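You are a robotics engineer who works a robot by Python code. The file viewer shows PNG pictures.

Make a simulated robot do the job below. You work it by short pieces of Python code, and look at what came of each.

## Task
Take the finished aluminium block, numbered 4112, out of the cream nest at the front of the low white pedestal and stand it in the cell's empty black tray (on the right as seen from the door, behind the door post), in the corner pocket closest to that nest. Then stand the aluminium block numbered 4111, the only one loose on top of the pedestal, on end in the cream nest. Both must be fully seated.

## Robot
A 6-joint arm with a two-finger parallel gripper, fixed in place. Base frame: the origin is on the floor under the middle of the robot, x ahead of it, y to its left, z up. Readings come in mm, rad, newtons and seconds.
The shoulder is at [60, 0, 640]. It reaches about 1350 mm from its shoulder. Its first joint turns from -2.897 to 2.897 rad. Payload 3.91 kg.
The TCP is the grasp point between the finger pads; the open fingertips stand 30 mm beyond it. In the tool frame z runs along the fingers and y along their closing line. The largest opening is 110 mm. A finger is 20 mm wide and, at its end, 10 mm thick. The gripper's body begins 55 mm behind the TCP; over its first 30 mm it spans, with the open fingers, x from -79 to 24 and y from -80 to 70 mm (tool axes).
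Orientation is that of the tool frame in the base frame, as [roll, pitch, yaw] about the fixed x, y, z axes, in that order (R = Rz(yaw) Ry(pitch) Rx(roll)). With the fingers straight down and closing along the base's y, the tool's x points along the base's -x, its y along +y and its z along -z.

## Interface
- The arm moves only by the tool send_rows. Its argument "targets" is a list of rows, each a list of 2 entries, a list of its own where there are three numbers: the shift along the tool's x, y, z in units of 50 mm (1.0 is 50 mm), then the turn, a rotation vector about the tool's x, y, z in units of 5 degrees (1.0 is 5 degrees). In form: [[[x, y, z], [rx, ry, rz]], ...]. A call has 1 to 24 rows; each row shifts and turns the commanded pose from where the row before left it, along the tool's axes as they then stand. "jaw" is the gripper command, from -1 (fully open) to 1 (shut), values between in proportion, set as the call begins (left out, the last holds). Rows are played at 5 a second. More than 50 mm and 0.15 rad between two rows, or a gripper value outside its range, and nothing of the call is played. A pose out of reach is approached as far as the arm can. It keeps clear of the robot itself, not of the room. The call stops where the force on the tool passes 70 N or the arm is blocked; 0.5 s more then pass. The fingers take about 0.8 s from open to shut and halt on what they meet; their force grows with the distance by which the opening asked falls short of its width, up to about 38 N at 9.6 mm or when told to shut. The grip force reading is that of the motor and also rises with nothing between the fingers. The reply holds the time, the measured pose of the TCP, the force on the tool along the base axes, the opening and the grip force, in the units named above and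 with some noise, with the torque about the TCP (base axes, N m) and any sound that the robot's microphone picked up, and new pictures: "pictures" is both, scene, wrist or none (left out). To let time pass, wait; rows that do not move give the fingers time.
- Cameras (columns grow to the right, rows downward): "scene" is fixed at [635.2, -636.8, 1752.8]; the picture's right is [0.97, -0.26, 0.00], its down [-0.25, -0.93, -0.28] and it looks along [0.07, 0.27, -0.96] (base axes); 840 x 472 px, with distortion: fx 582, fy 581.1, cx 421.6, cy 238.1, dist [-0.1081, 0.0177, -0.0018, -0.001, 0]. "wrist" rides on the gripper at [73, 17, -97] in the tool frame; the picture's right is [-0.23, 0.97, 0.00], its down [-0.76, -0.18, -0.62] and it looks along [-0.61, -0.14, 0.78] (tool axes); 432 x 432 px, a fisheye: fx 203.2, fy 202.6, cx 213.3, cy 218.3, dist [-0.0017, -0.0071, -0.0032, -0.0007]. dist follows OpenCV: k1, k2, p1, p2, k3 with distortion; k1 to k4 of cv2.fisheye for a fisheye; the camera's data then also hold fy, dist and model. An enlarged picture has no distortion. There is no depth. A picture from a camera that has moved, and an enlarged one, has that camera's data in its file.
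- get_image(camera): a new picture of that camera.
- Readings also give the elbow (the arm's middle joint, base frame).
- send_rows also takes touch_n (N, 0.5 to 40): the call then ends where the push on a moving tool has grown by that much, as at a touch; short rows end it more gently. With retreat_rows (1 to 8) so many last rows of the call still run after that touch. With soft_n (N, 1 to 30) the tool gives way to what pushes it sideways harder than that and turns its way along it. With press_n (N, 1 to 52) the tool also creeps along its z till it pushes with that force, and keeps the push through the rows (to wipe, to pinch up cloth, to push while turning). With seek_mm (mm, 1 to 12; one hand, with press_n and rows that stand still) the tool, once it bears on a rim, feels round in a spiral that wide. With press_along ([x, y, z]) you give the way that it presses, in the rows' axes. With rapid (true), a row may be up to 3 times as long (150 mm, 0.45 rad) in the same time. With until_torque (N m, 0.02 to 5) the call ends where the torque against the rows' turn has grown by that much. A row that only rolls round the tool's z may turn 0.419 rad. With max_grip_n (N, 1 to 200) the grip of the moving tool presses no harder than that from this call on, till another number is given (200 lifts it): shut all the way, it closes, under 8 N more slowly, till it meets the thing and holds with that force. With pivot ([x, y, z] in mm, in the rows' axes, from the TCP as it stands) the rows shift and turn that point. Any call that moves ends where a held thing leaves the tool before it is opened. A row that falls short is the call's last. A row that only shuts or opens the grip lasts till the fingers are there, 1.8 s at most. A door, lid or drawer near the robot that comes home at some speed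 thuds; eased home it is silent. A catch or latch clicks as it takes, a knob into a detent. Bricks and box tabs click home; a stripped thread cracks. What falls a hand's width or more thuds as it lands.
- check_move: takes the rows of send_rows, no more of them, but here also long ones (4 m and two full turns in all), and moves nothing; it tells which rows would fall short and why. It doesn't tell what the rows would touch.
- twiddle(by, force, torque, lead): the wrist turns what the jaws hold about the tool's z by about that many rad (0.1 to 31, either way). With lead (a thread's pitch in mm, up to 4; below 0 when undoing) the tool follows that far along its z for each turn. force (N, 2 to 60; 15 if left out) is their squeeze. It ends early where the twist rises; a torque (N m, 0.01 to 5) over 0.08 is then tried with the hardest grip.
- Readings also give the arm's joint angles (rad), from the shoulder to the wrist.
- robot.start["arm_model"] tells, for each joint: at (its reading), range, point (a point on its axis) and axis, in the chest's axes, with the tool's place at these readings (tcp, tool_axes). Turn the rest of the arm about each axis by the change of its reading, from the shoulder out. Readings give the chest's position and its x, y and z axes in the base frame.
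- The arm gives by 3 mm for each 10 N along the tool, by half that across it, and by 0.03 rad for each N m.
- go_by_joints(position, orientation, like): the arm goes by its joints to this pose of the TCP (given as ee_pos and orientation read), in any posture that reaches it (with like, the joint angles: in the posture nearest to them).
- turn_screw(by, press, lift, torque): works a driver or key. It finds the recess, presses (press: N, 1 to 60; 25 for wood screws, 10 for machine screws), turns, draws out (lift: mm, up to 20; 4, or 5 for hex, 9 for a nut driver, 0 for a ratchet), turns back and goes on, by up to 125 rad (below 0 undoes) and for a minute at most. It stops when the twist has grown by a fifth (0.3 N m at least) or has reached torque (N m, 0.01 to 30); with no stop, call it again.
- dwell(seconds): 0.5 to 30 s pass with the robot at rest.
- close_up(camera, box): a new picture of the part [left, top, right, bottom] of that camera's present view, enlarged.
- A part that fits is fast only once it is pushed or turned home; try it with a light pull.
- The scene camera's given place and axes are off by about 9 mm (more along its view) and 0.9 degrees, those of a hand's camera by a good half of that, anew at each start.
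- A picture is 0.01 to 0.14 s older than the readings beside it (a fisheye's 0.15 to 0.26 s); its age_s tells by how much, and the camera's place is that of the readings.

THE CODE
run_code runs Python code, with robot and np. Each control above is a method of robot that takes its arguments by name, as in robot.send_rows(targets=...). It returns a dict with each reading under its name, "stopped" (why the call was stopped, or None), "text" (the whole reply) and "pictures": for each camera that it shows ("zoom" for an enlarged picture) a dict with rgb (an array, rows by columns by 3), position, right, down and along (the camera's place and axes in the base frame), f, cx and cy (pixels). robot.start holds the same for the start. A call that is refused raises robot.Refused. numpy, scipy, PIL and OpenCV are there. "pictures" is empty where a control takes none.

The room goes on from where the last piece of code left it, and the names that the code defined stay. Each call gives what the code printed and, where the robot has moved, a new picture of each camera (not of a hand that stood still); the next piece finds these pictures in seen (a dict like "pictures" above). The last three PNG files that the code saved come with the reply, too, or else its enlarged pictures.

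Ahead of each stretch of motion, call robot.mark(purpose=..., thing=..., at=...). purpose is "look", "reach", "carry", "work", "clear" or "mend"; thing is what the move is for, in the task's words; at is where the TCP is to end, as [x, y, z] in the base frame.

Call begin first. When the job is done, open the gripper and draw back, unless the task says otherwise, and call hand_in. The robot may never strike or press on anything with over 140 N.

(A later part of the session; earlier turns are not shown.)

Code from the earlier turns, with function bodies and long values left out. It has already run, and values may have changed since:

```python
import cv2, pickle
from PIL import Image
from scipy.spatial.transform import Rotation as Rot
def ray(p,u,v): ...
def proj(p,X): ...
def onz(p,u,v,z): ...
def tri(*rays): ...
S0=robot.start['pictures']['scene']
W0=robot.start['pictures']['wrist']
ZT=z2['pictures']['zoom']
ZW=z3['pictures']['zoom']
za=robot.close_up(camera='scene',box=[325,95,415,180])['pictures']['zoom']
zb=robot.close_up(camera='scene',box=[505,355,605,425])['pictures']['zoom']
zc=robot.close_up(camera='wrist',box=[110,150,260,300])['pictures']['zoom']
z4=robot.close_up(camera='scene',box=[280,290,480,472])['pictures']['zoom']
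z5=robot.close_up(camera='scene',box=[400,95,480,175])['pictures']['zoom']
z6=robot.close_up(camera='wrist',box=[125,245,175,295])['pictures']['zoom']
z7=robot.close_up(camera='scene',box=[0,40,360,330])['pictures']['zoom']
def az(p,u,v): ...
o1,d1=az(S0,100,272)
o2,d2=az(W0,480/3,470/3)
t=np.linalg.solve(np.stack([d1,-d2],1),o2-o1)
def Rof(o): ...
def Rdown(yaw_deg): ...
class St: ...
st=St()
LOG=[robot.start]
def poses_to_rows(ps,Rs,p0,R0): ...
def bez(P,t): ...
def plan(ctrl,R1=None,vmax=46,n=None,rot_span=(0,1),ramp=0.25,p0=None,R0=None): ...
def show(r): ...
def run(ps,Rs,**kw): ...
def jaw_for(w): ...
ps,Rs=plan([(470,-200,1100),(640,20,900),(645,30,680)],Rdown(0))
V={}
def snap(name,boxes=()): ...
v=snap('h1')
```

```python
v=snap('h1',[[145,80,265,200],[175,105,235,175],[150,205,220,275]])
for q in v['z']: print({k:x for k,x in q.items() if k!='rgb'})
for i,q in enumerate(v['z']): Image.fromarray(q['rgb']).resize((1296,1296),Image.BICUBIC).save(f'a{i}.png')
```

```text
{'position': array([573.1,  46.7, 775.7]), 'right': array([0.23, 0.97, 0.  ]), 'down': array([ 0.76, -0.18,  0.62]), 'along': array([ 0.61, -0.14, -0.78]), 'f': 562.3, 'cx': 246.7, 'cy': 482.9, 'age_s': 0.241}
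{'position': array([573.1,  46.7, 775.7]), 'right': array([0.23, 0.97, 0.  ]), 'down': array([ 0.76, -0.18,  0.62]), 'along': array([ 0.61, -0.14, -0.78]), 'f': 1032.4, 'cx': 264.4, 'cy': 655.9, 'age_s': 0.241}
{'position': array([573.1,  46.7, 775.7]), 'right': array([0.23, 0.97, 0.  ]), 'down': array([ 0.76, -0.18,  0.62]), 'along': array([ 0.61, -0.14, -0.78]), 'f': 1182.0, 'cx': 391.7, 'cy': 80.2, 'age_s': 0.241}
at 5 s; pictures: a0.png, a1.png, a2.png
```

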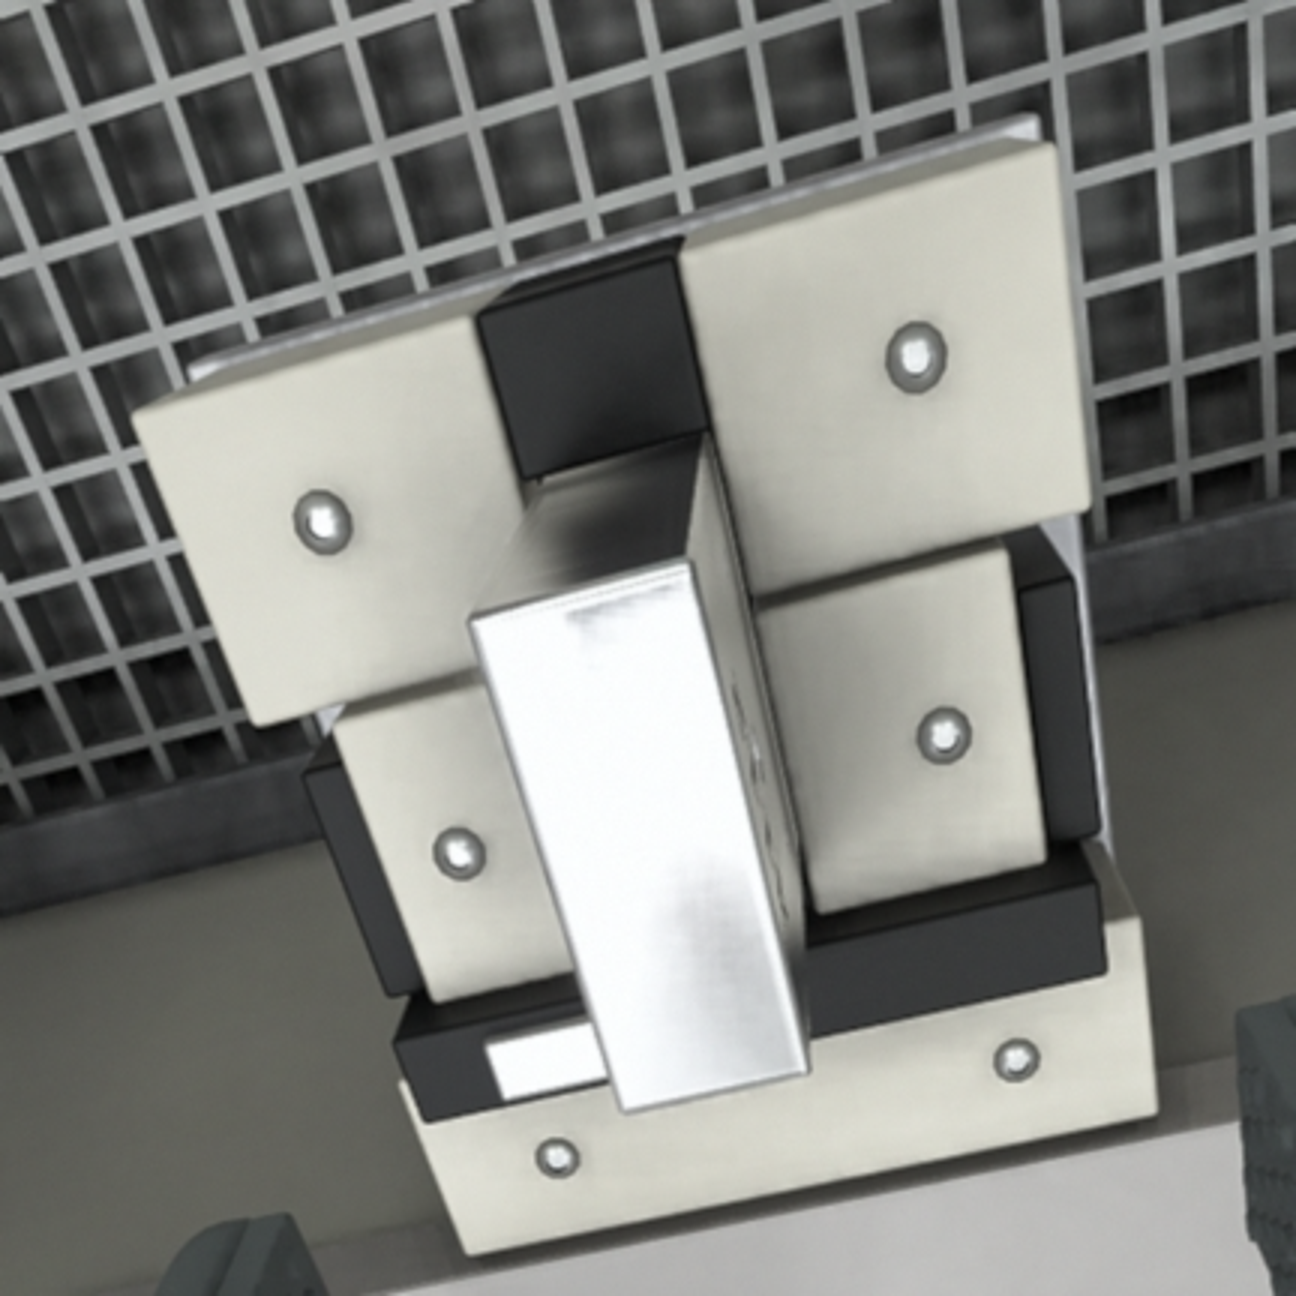

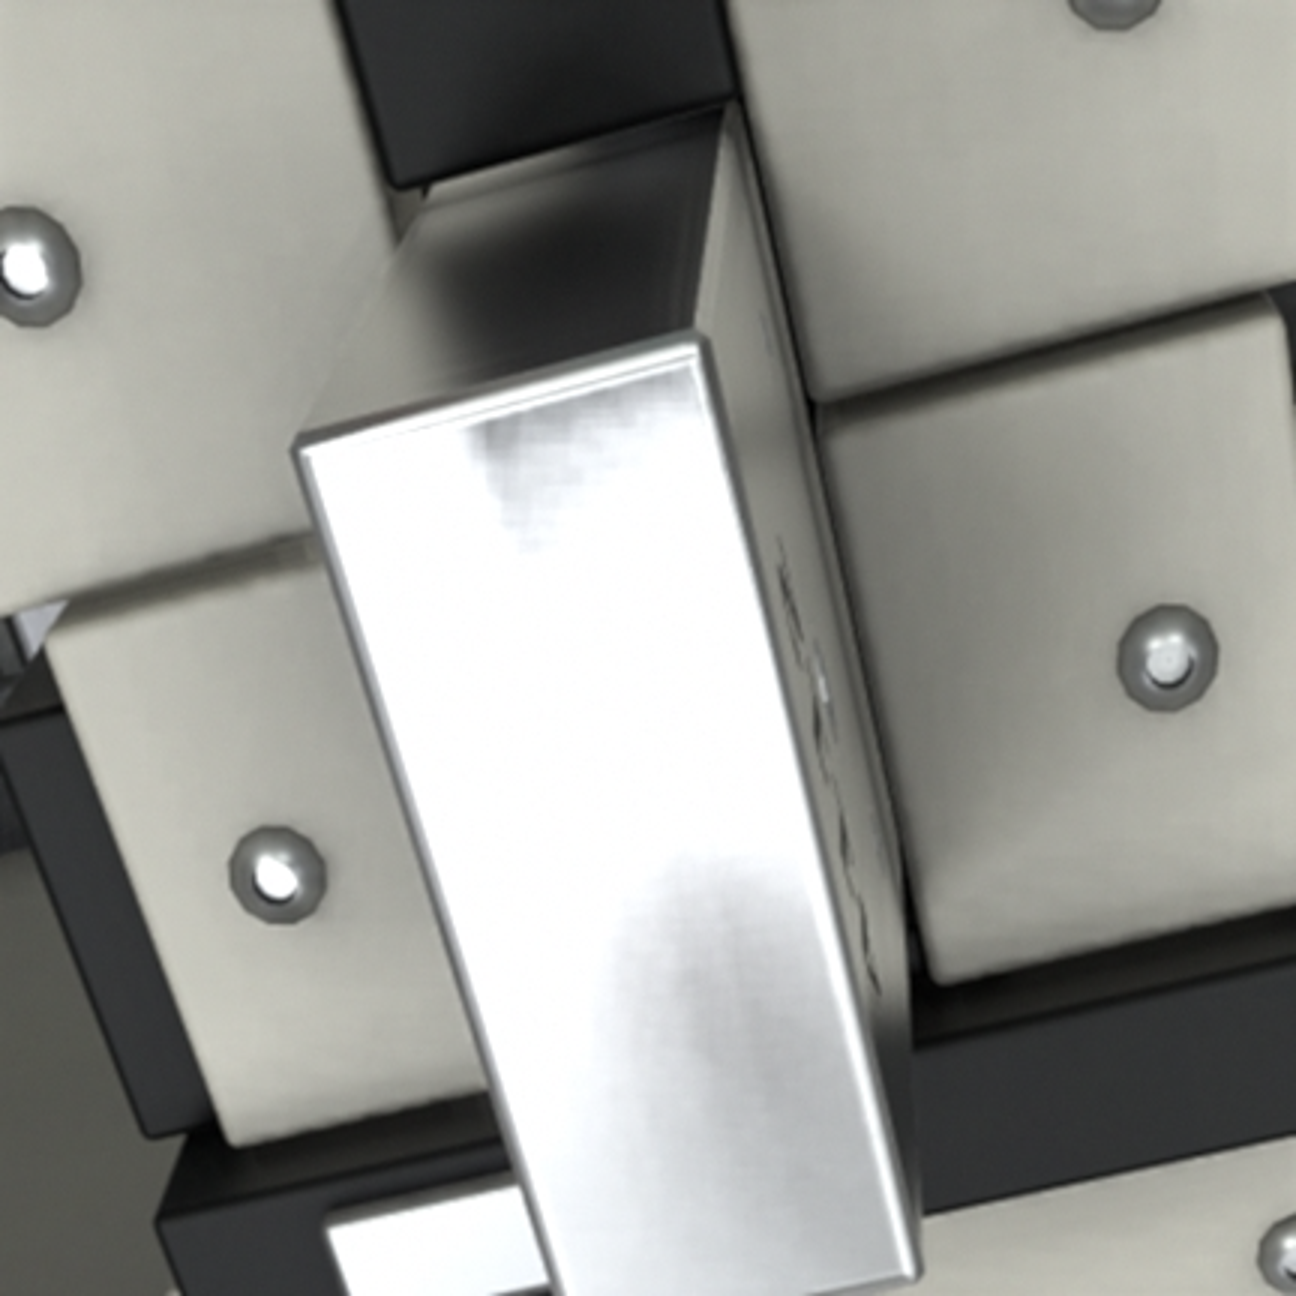

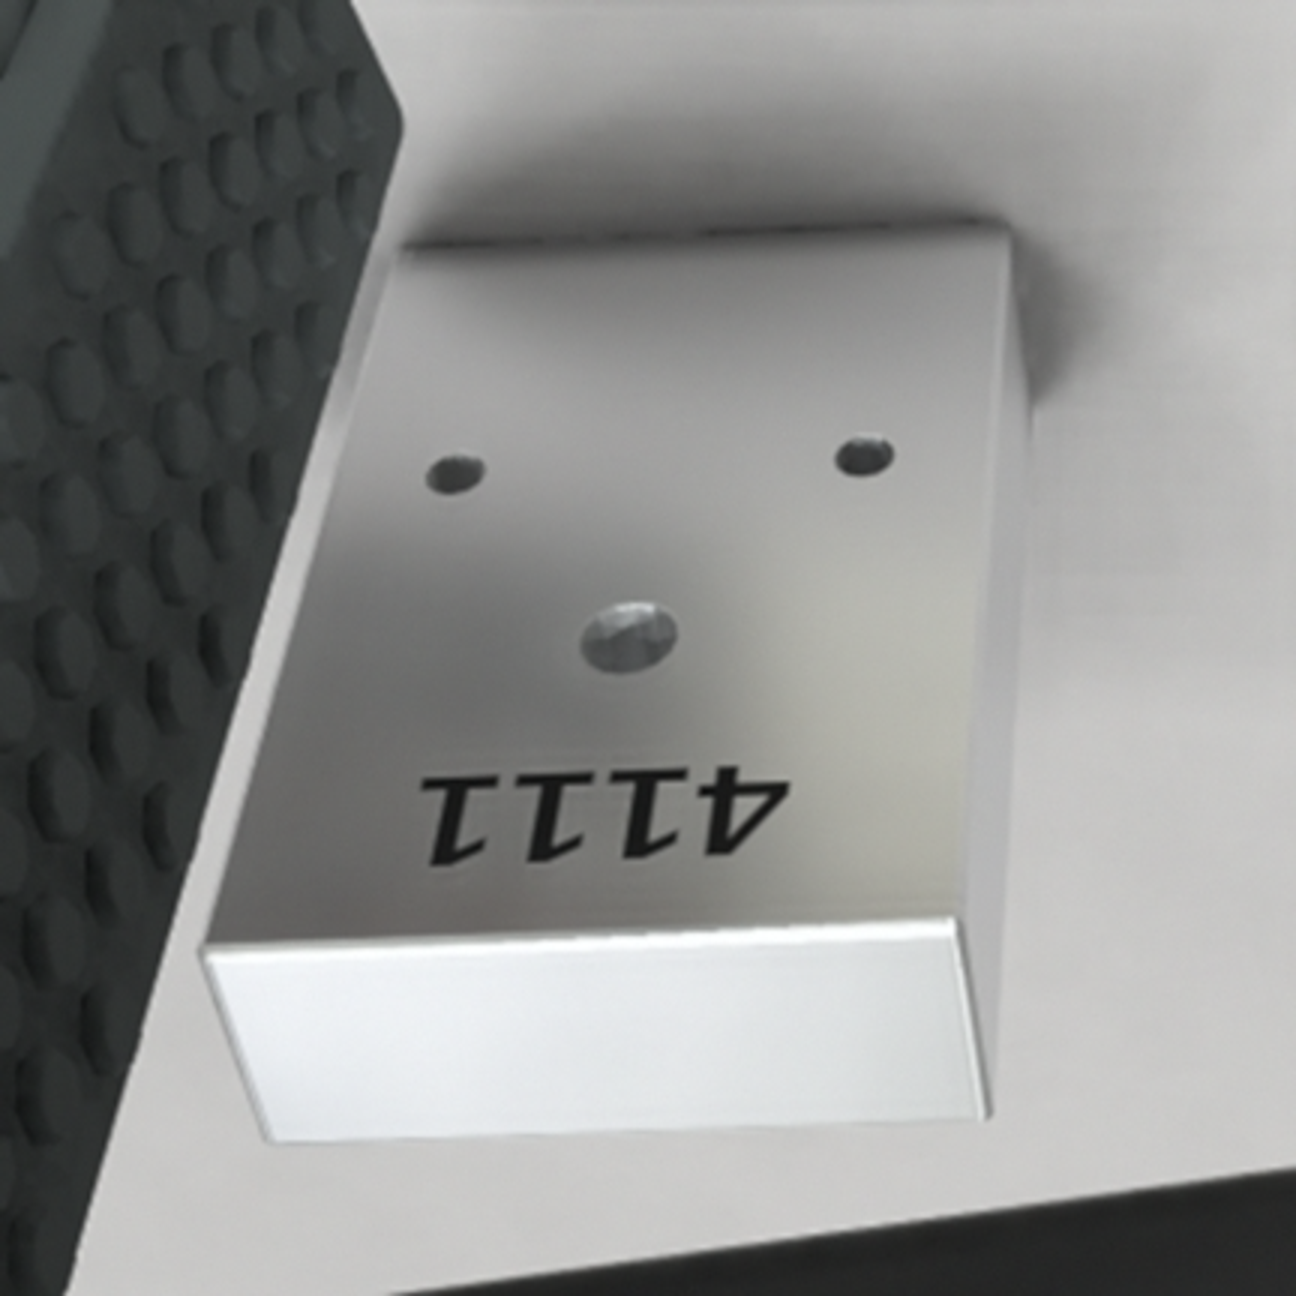

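```python
from scipy.optimize import least_squares
np.set_printoptions(precision=3)
def u3(u,v,k=3): return ((u+.5)/k-.5,(v+.5)/k-.5)
def camR(p):
    M=np.stack([p['right'],p['down'],p['along']],1); U,_,Vt=np.linalg.svd(M); return U@Vt
for p,r in [(W0,robot.start),(V['h1']['full'],V['h1']['r'])]:
    Rt=Rof(r['orientation']); print(Rt.T@(p['position']-np.array(r['ee_pos']))); print(Rt.T@camR(p)); print(p['position'],p['right'],p['down'],p['along'])
g=robot.get_image(camera='wrist'); print(g['text'], g['pictures']['wrist']['position'])
OBS=[]
def ob(name,p,u,v,kind,sig=0.7): OBS.append((name,p,u,v,kind,sig))
a0,a1,a2=V['h1']['z']
for n_,q in dict(s1=(323,522),s2=(460,853),s3=(916,357),s6=(944,735),s4=(1017,1060),s5=(557,1157),D=(471,620),A=(691,558),B=(810,1073),C=(623,1112)).items(): ob(n_,a0,*u3(*q),'w')
for n_,q in dict(s1=(296.5,340.5),s2=(416.5,293.5),s3=(243,141),s4=(522,81.5),s5=(580,277.5),A=(246,118),B=(416,74),C=(427,137),D=(261,178)).items(): ob(n_,za,*q,'s',1.0)
for n_,q in dict(s1=(133,239.5),s2=(134.5,282),s3=(213.5,220),s4=(195,312),A=(216,250),B=(207,305),C=(184,310),D=(193,254)).items(): ob(n_,ZW,*q,'w',0.8)
for n_,q in dict(e=(200,947),f=(957,917),g=(992,1118),h=(268,1144),eb=(403,246),fb=(1008,222)).items(): ob(n_,a2,*u3(*q),'w',1.2)
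for n_,q in dict(f=(355,118),g=(430,111),h=(450,279),e=(374,285),eb=(370,393)).items(): ob(n_,z5,*q,'s',1.2)
ob('ts',ZT,168,373.5,'s');ob('ts',z6,96,194,'w')
ob('ph1',S0,477.5,183,'s',.5);ob('ph1',W0,*u3(833,590),'w',.5)
ob('ph2',S0,612.5,147.5,'s',.5);ob('ph2',W0,*u3(838,737),'w',.5)
ob('ph3',S0,437,60.5,'s',.5);ob('ph3',ZW,248,392.5,'w')
CAL={'w':np.zeros(6),'s':np.zeros(6)}
def fix(p,kind,c=None):
    c=CAL[kind] if c is None else c
    R=camR(p); R2=R@Rot.from_rotvec(c[3:]).as_matrix()
    q=dict(p); q['position']=np.array(p['position'])+R@c[:3]; q['right'],q['down'],q['along']=R2[:,0],R2[:,1],R2[:,2]
    return q
def BA(extra=None,verbose=True):
    names=[n for n in dict.fromkeys(o[0] for o in OBS) if sum(o[0]==n for o in OBS)>1]
    X0=np.array([tri(*[ray(fix(o[1],o[4]),o[2],o[3]) for o in OBS if o[0]==n])[0] for n in names])
    O=[o for o in OBS if o[0] in names]
    def res(x):
        c={'w':x[:6],'s':x[6:12]};X=dict(zip(names,x[12:].reshape(-1,3)));r=[];cache={}
        for n,p,u,v,k,sg in O:
            if id(p) not in cache: cache[id(p)]=fix(p,k,c[k])
            r+=list((proj(cache[id(p)],X[n])[0]-(u,v))/sg)
        r+=list(c['w'][:3]/3)+list(c['w'][3:]/np.radians(.35))+list(c['s'][:3]/6)+list(c['s'][3:]/np.radians(.6))
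        if extra: r+=list(extra(c,X))
        return np.array(r)
    sol=least_squares(res,np.r_[CAL['w'],CAL['s'],X0.ravel()],x_scale=np.r_[[1]*3,[.002]*3,[1]*3,[.002]*3,[1]*X0.size],loss='soft_l1',f_scale=2)
    CAL['w']=sol.x[:6];CAL['s']=sol.x[6:12];X=dict(zip(names,sol.x[12:].reshape(-1,3)))
    rr=res(sol.x)
    if verbose:
        for k in CAL: print(k,CAL[k][:3],np.degrees(CAL[k][3:]))
        print('rms',np.sqrt(np.mean(rr[:2*len(O)]**2)),'big',[(O[i][0],O[i][4],rr[2*i:2*i+2].round(1)) for i in range(len(O)) if np.abs(rr[2*i:2*i+2]).max()>2])
        for n in names: print(n,X[n])
    return X
X=BA()
fl=robot.close_up(camera='wrist',box=[115,180,185,280])['pictures']['zoom'];fr=robot.close_up(camera='wrist',box=[255,160,345,260])['pictures']['zoom']
for nm,q in [('fl',fl),('fr',fr)]:
    im=cv2.resize((255*(q['rgb']/255.)**0.6).astype(np.uint8),None,fx=3,fy=3,interpolation=cv2.INTER_CUBIC)
    Rt=Rof(st.last['orientation']);pt=np.array(st.last['ee_pos'])
    for sy in (-1,1):
        P=[pt+Rt@np.array(a) for a in [(10,sy*38,-20),(10,sy*38,30),(-10,sy*38,30),(-10,sy*38,-20)]]
        uv=(proj(q,P)+.5)*3-.5
        cv2.polylines(im,[uv.astype(np.int32)],False,(255,0,0),1)
    Image.fromarray(im).save(nm+'.png')
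```

```text
[ 73.387  15.883 -96.72 ]
[[-0.228 -0.761 -0.607]
 [ 0.974 -0.178 -0.142]
 [-0.    -0.624  0.782]]
[ 327.  -363.8 1254.7] [0.227 0.974 0.   ] [ 0.762 -0.178  0.623] [ 0.607 -0.141 -0.782]
[ 71.987  16.382 -96.521]
[[-0.227 -0.762 -0.607]
 [ 0.974 -0.178 -0.141]
 [-0.001 -0.623  0.782]]
[573.1  46.7 775.7] [0.226 0.974 0.001] [ 0.762 -0.178  0.622] [ 0.606 -0.14  -0.783]
taken [573.1  46.7 775.7]
w [0.418 1.016 0.694] [-0.28  -0.445 -0.013]
s [-5.221  1.862 -0.162] [-0.349  0.159  0.527]
rms 0.6429591836688189 big [('B', 's', array([-2.2,  3.1]))]
s1 [611.779 -35.337 460.472]
s2 [667.701 -30.186 465.554]
s3 [611.527  64.563 460.539]
s4 [739.376  64.823 451.101]
s5 [739.635 -35.206 450.617]
D [616.199   0.621 544.818]
A [616.222  29.222 543.589]
B [688.391  29.633 542.496]
C [686.818   0.467 544.289]
e [ 803.91  -102.208  559.985]
f [816.001 -32.407 559.798]
g [845.022 -37.094 559.914]
h [ 832.718 -107.448  560.086]
eb [ 804.244 -101.658  455.72 ]
ts [ 757.598 -731.18   886.796]
ph1 [ 895.492 -183.32   449.353]
ph2 [1245.444 -183.369  452.896]
ph3 [894.62  164.612 455.019]
at 5 s; pictures: fl.png, fr.png
```

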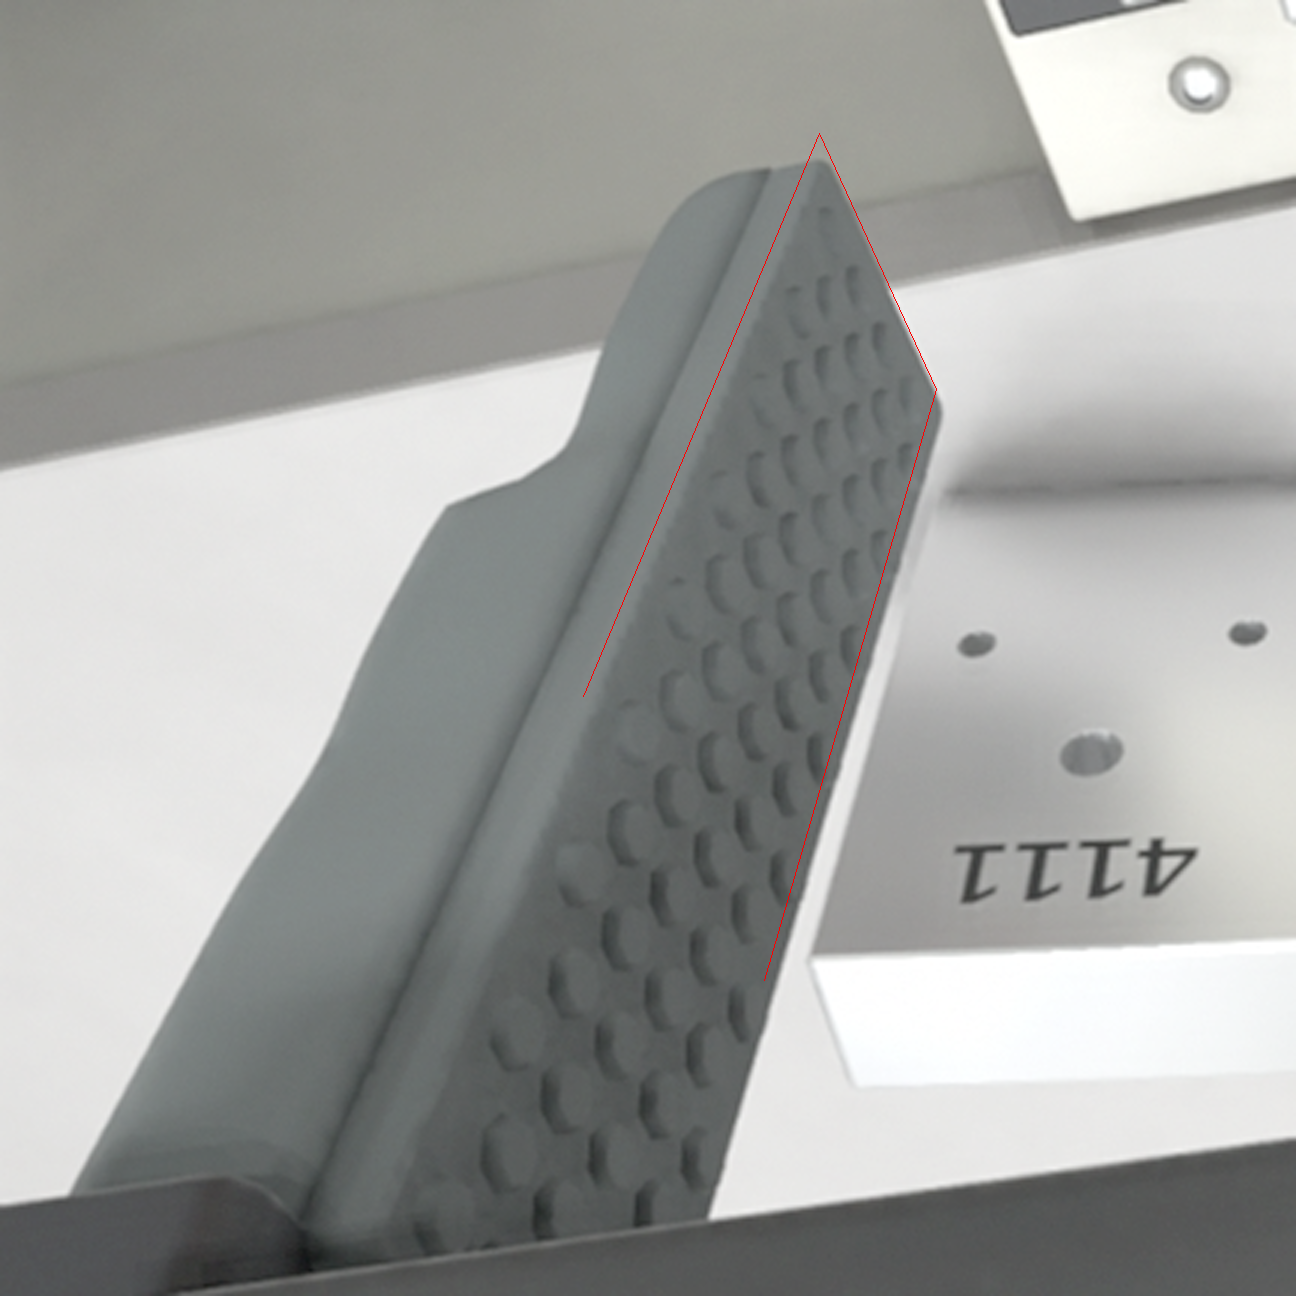

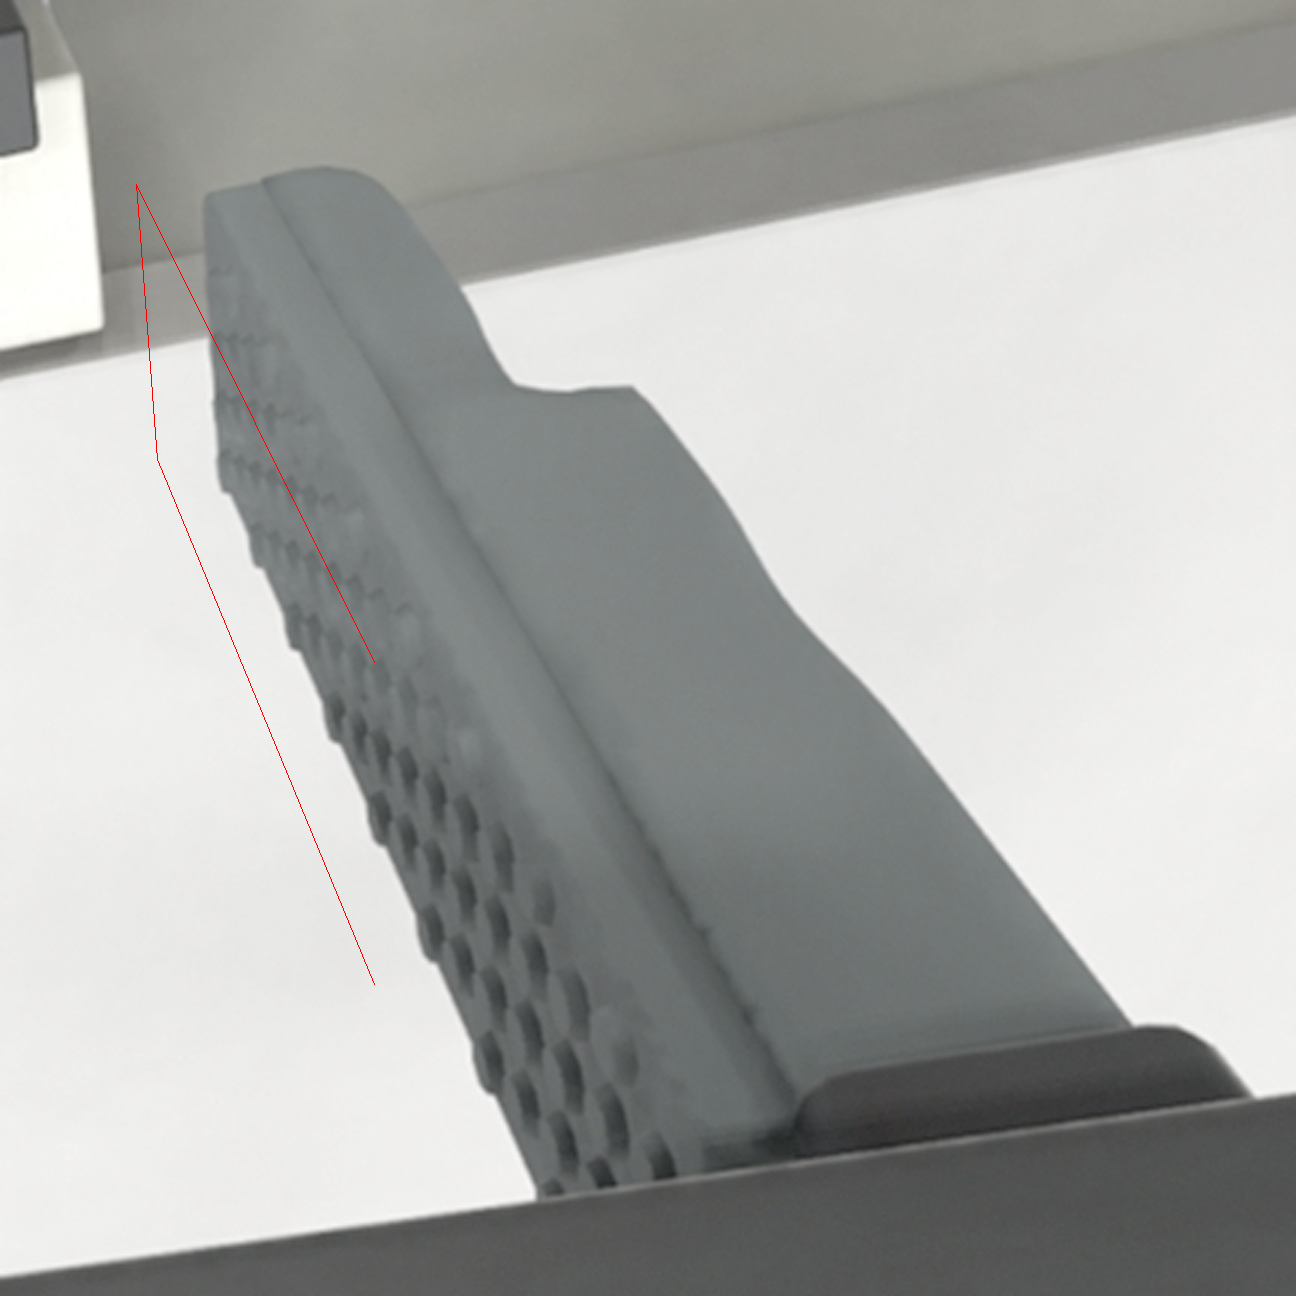

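```python
Rc_nom=Rof(robot.start['orientation']).T@camR(W0); tc_nom=np.array([72.9,16.7,-96.8])
def toolcam(p):   # same picture, with camera in the tool frame
    q=dict(p);q['position']=tc_nom;q['right'],q['down'],q['along']=Rc_nom[:,0],Rc_nom[:,1],Rc_nom[:,2];return q
def toolpose(p):
    R=camR(p)@Rc_nom.T; return np.array(p['position'])-R@tc_nom,R
FING=[(toolcam(fl),u3(820,152),(10,-38.3,30)),(toolcam(fl),u3(944,408),(-10,-38.3,30)),(toolcam(fr),u3(204,195),(10,38.3,30)),(toolcam(fr),u3(221,490),(-10,38.3,30))]
def extra(c,X):
    r=[]
    for p,uv,P in FING: r+=list((proj(fix(p,'w',c['w']),P)[0]-uv)/2.5)
    for grp in (['A','B','C','D'],['e','f','g','h'],['s1','s3'],['s4','s5'],['ph1','ph2','ph3','eb']):
        zz=np.array([X[n][2] for n in grp]); r+=list((zz-zz.mean())/0.3)
    return r
X=BA(extra)
for p,uv,P in FING: print(proj(fix(p,'w'),P)[0]-uv)
print(toolpose(V['h1']['full'])[0])
print('4112',np.mean([X[n] for n in 'ABCD'],0),np.linalg.norm(X['A']-X['B']),np.linalg.norm(X['A']-X['D']))
print('4111',np.mean([X[n] for n in 'efgh'],0),np.linalg.norm(X['e']-X['f']),np.linalg.norm(X['f']-X['g']))
for a,b in ['AB','DC','ef','hg']: d=X[b]-X[a];print(a,b,np.degrees(np.arctan2(d[1],d[0])))
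```

```text
w [-1.02 -2.76  6.28] [-0.478 -0.354 -0.207]
s [-4.781  3.045  4.66 ] [-0.401  0.252  0.277]
rms 0.7016495746669584 big [('B', 's', array([-3.8,  2.1]))]
s1 [613.215 -37.197 454.167]
s2 [669.09  -31.839 459.385]
s3 [612.588  62.652 454.173]
s4 [740.495  63.432 444.833]
s5 [741.046 -36.649 444.791]
D [617.325  -1.093 537.868]
A [617.102  27.456 537.691]
B [688.747  28.062 537.667]
C [687.943  -0.967 537.822]
e [ 805.344 -103.236  554.212]
f [817.069 -33.376 554.147]
g [846.203 -37.964 554.198]
h [ 834.248 -108.397  554.266]
eb [ 805.983 -102.851  449.893]
ts [ 760.64  -732.04   881.733]
ph1 [ 895.947 -186.065  449.861]
ph2 [1246.795 -183.416  449.872]
ph3 [895.051 163.41  449.871]
[1.074 0.313]
[0.467 2.487]
[-0.628 -0.262]
[-1.128 -3.444]
[645.843  30.218 678.745]
4112 [652.779  13.365 537.762] 71.64792810981974 28.55031612868914
4111 [825.716 -70.743 554.206] 70.8368419368376 29.49319288545403
A B 0.4840886501544646
D C 0.10207816282041339
e f 80.47258774472755
h g 80.36659337248516
at 5 s; pictures: none, as the robot has not moved
```

```python
robot.mark(purpose='reach',thing='aluminium block 4112',at=[652.3,13.4,518])
ps,Rs=plan([(652,14,640),(652.3,13.4,600),(652.3,13.4,518.5)],Rdown(0.2),vmax=30,ramp=0.4)
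print(np.array(ps))
r=run(ps,Rs,jaw=jaw_for(56))
v=snap('g1',[[130,90,300,260],[160,130,260,230]])
print(toolpose(v['full'])[0], Rot.from_matrix(toolpose(v['full'])[1]).as_euler('xyz',degrees=True))
def big(q,name,pts=None,lines=None,gamma=1,k=3,kind='w'):
    im=cv2.resize((255*(q['rgb']/255.)**gamma).astype(np.uint8),None,fx=k,fy=k,interpolation=cv2.INTER_CUBIC)
    qq=fix(q,kind)
    if pts is not None:
        for u,v_ in (proj(qq,pts)+.5)*k-.5: cv2.circle(im,(int(round(u)),int(round(v_))),3,(255,0,0),1)
    for L in lines or []:
        cv2.polylines(im,[np.round(((proj(qq,L)+.5)*k-.5)*16).astype(np.int32)],False,(255,0,0),1,cv2.LINE_AA,4)
    Image.fromarray(im).save(name+'.png')
for i,q in enumerate(v['z']): big(q,f'b{i}',[X[n] for n in ['A','B','C','D','s1','s2','s3','s4','s5']])
```

```text
[[646.068  27.559 673.566]
 [648.488  22.037 655.298]
 [650.621  17.182 628.857]
 [651.716  14.704 600.333]
 [652.151  13.729 571.694]
 [652.279  13.445 544.711]
 [652.299  13.402 525.464]
 [652.3    13.4   518.5  ]]
{'time': 7.2, 'ee_pos': [652.1, 13.7, 519.6], 'orientation': [-3.142, -0.003, -3.141], 'force': [-0.6, -0.3, 0.2], 'ft_torque': [0.01, -0.04, -0.02], 'grip_width': 55.9, 'grip_force': 0.1, 'joint angles': [-0.023, 0.387, 0.0, 2.21, 0.002, 0.543, 0.023], 'stopped': None}
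[653.208  13.116 519.078] [ 179.992   -0.173 -179.999]
at 7 s; pictures: scene, wrist, b0.png, b1.png
```

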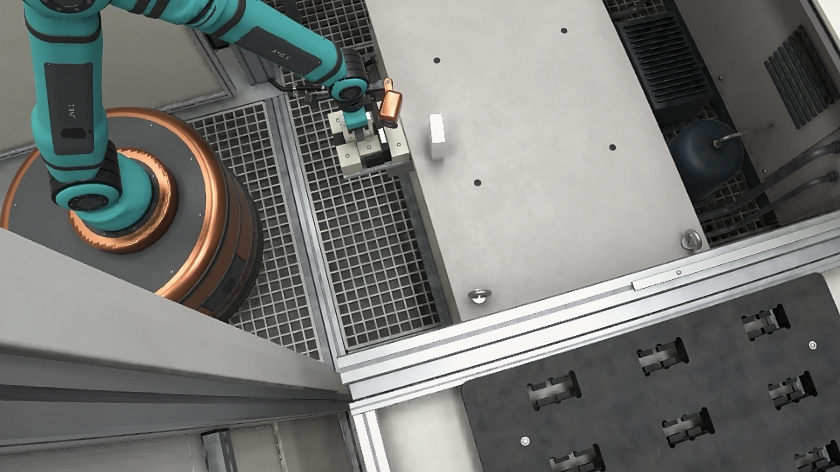

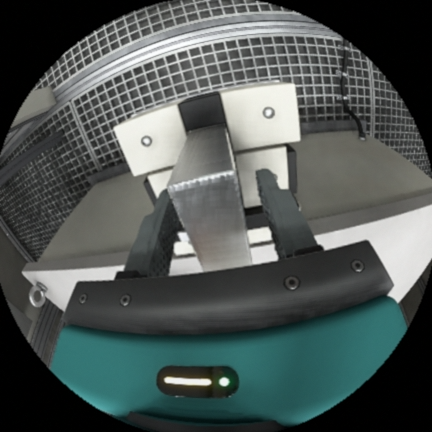

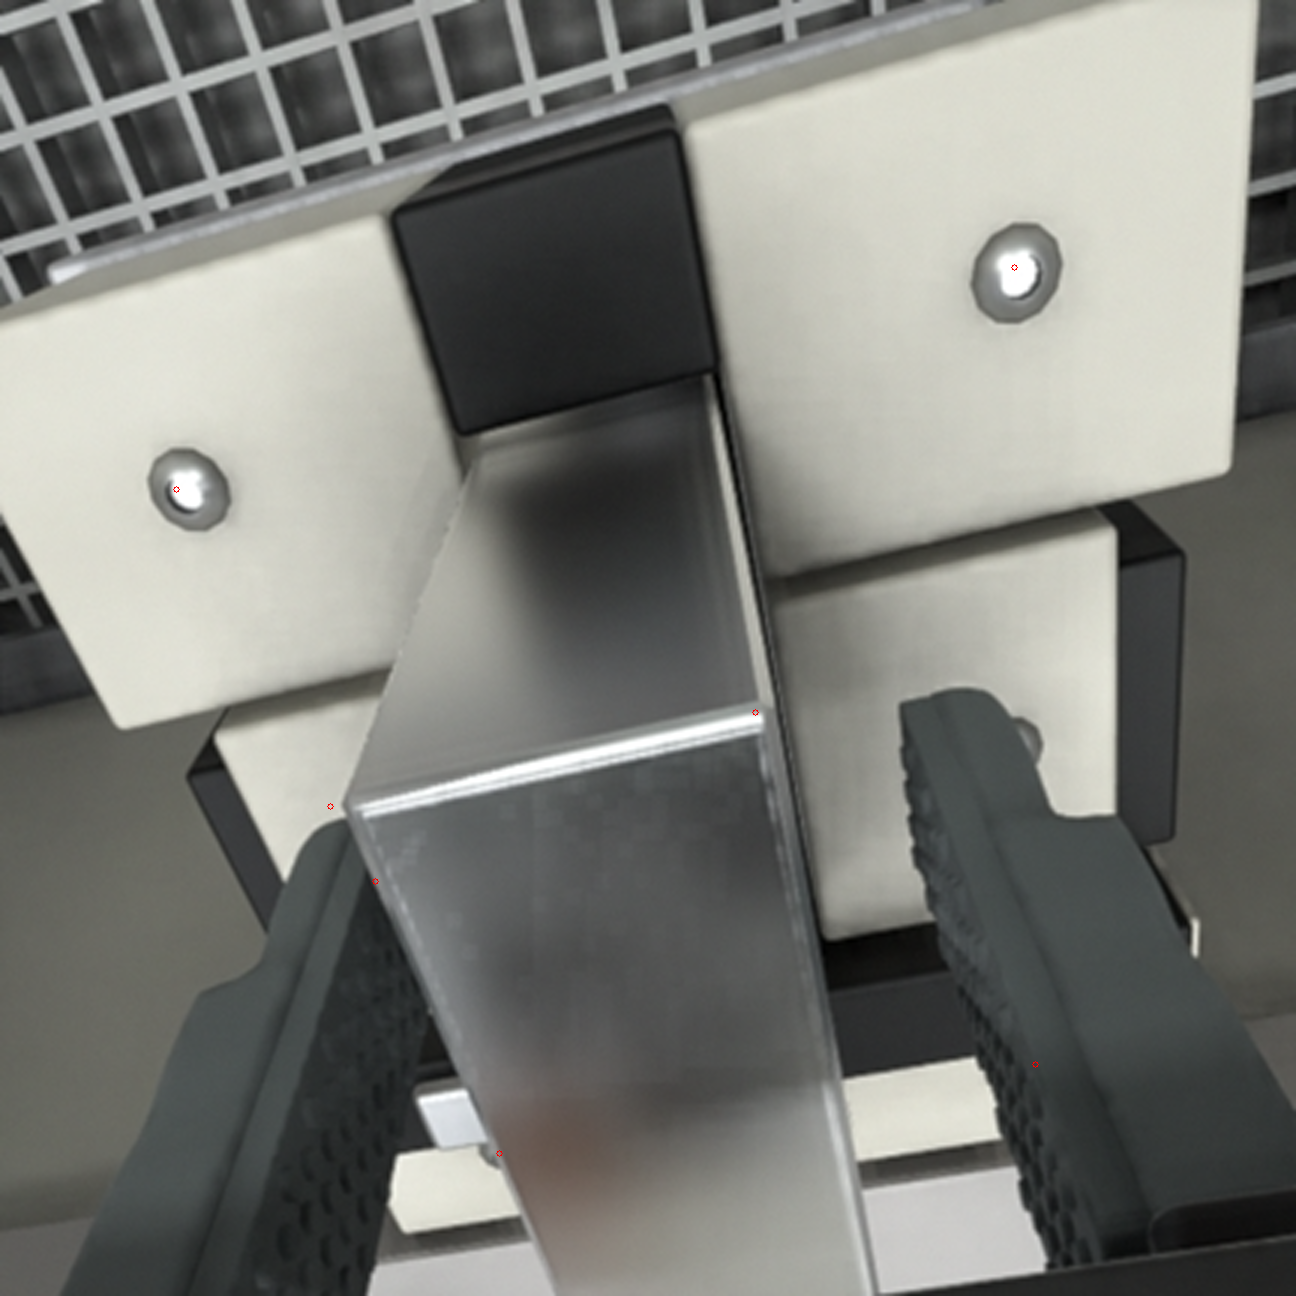

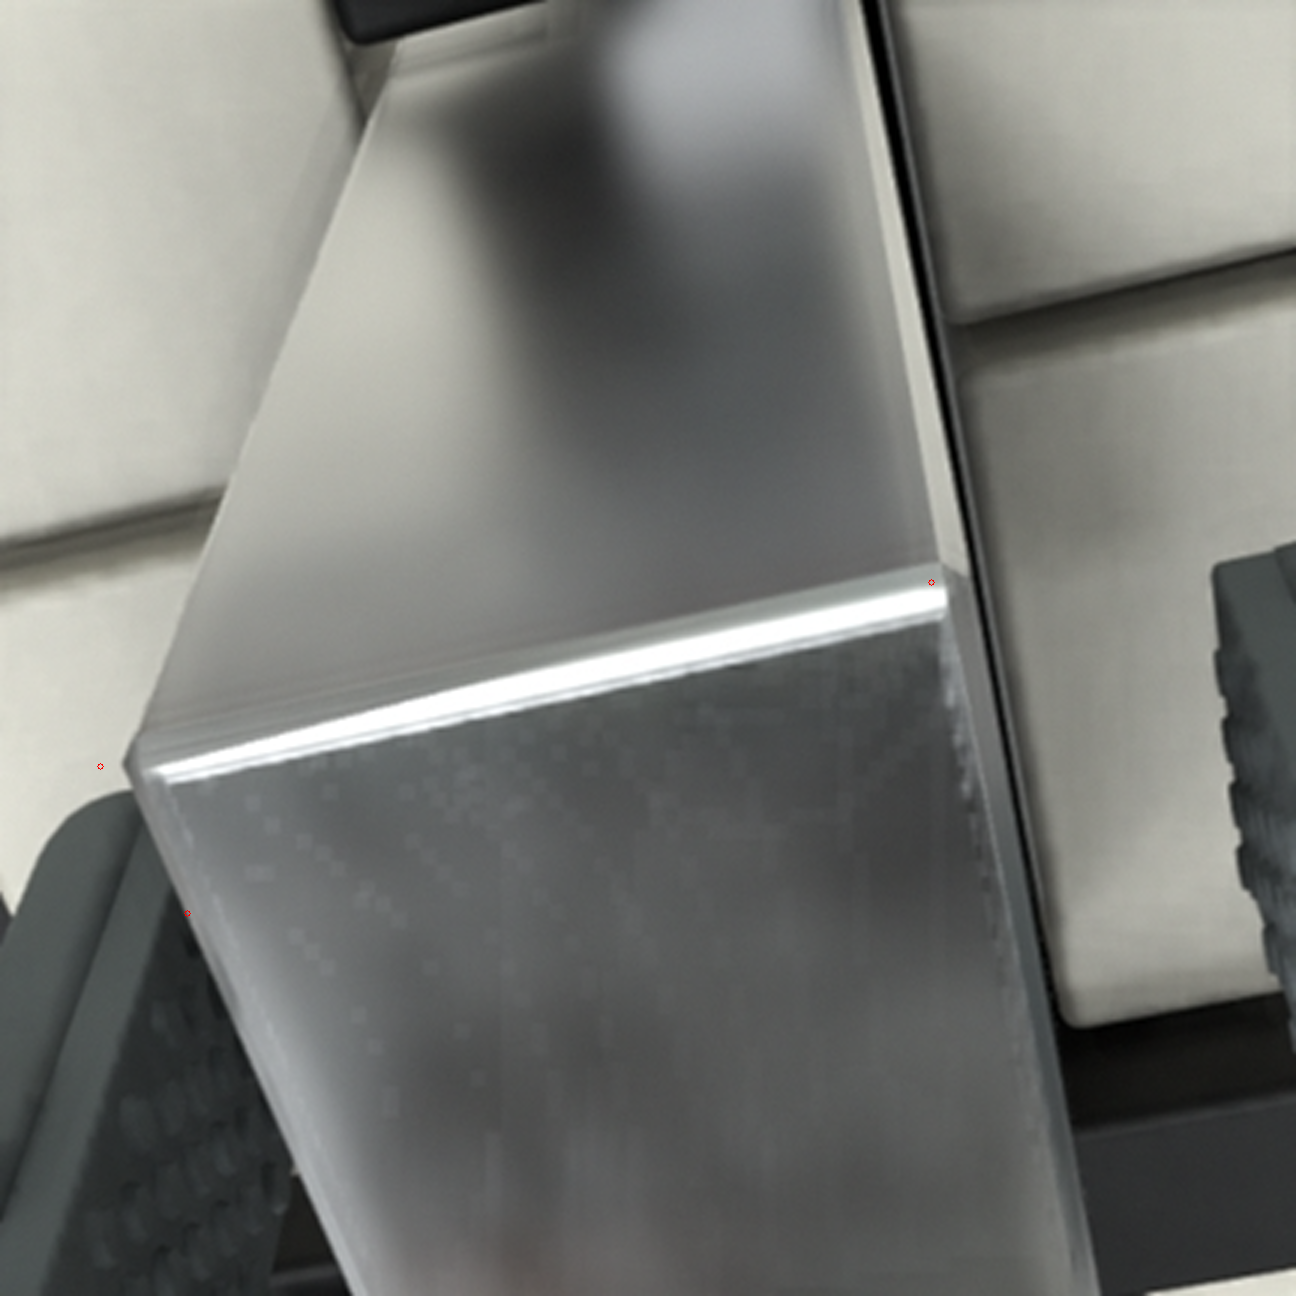

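```python
b0,b1=V['g1']['z']
for n_,q in dict(s1=(189,489),s3=(1016,272),k1=(391,213),k2=(679,127),k3=(716,372),k4=(460,436),c1=(120,731),c3=(1231,470),c3i=(768,577),m1=(827,941),m2=(1116,525)).items(): ob(n_,b0,*u3(*q),'w',1.0)
for n_,q in dict(k1=(478,316),k2=(677,254),k3=(706,430),k4=(525,479),c1=(257,727),c3=(1090,508),c3i=(752,597),m1=(818,914),m2=(1006,547)).items(): ob(n_,a0,*u3(*q),'w',.8)
ob('D',b1,*u3(124,762),'w',2);ob('A',b1,*u3(968,570),'w',2)
ob('c1',za,344,260,'s',1.5) if False else None
FING.append((toolcam(b0),u3(899,703),(10,28.2,30)))
X=BA(extra)
for p,uv,P in FING: print(proj(fix(p,'w'),P)[0]-uv)
tp,tR=toolpose(b0)
print('4112',np.mean([X[n] for n in 'ABCD'],0),np.linalg.norm(X['A']-X['B']),np.linalg.norm(X['A']-X['D']))
for n in 'ABCD': print(n,tR.T@(X[n]-tp))
```

```text
w [-1.266 -2.746  6.325] [-0.47  -0.278 -0.132]
s [-6.951  3.933  7.912] [-0.317  0.308  0.33 ]
rms 0.7918128534909032 big [('B', 's', array([-3.6,  2.3])), ('A', 'w', array([ 1. , -2.4])), ('D', 'w', array([-2.2,  0.1])), ('s1', 'w', array([-2.3,  0. ]))]
s1 [613.309 -36.221 454.632]
s2 [668.88  -31.27  460.286]
s3 [612.781  62.928 454.783]
s4 [740.247  63.784 445.693]
s5 [740.667 -36.105 445.63 ]
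D [617.268  -0.454 538.075]
A [616.984  28.222 537.892]
B [688.617  28.394 538.002]
C [687.75   -0.606 538.183]
e [ 804.653 -102.681  554.656]
f [816.448 -33.043 554.616]
g [845.511 -37.629 554.664]
h [ 833.482 -107.842  554.705]
eb [ 805.38  -102.152  450.614]
ts [ 758.669 -730.023  882.837]
ph1 [ 895.162 -185.255  450.602]
ph2 [1245.314 -182.882  450.614]
ph3 [895.046 164.244 450.619]
k1 [592.936  -4.208 442.003]
k2 [591.681  29.699 455.825]
k3 [613.821  28.951 461.964]
k4 [614.691  -1.438 456.629]
c1 [642.258 -61.798 450.051]
c3 [640.483  87.705 452.612]
c3i [640.567  30.632 453.334]
m1 [695.82   30.466 457.672]
m2 [642.103  72.887 457.404]
[1.146 0.559]
[0.582 2.745]
[-0.441 -0.497]
[-0.944 -3.683]
[-0.962 -0.247]
4112 [652.655  13.889 538.038] 71.63284742033555 28.67843224801222
A [ 36.28   15.11  -18.703]
B [-35.352  15.28  -19.028]
C [-34.484 -13.72  -19.211]
D [ 35.998 -13.566 -18.89 ]
at 7 s; pictures: none, as the robot has not moved
```

```python
robot.mark(purpose='reach',thing='aluminium block 4112',at=[652.3,14.1,518.5])
p=st.p+np.array([0,0.7,0])
r=run([p]*5,[st.R]*5,jaw=1.0)
v=snap('g2',[[130,90,300,260]])
print(toolpose(v['full'])[0], Rot.from_matrix(toolpose(v['full'])[1]).as_euler('xyz',degrees=True))
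big(v['z'][0],'c0',[X[n] for n in ['A','B','C','D','s1','s2','s3','s4','s5']])
GRIP1=dict(cmd=st.p.copy(),R=st.R.copy(),r=r,cam=toolpose(v['full']))
```

```text
{'time': 8.5, 'ee_pos': [652.2, 14.0, 519.4], 'orientation': [3.141, -0.003, -3.141], 'force': [-1.9, 0.2, 0.5], 'ft_torque': [-0.03, -0.04, 0.02], 'grip_width': 30.0, 'grip_force': 38.4, 'joint angles': [-0.024, 0.387, 0.0, 2.21, 0.0, 0.545, 0.026], 'stopped': None}
[653.321  13.382 518.936] [-179.942   -0.221  179.984]
at 9 s; pictures: scene, wrist, c0.png
```

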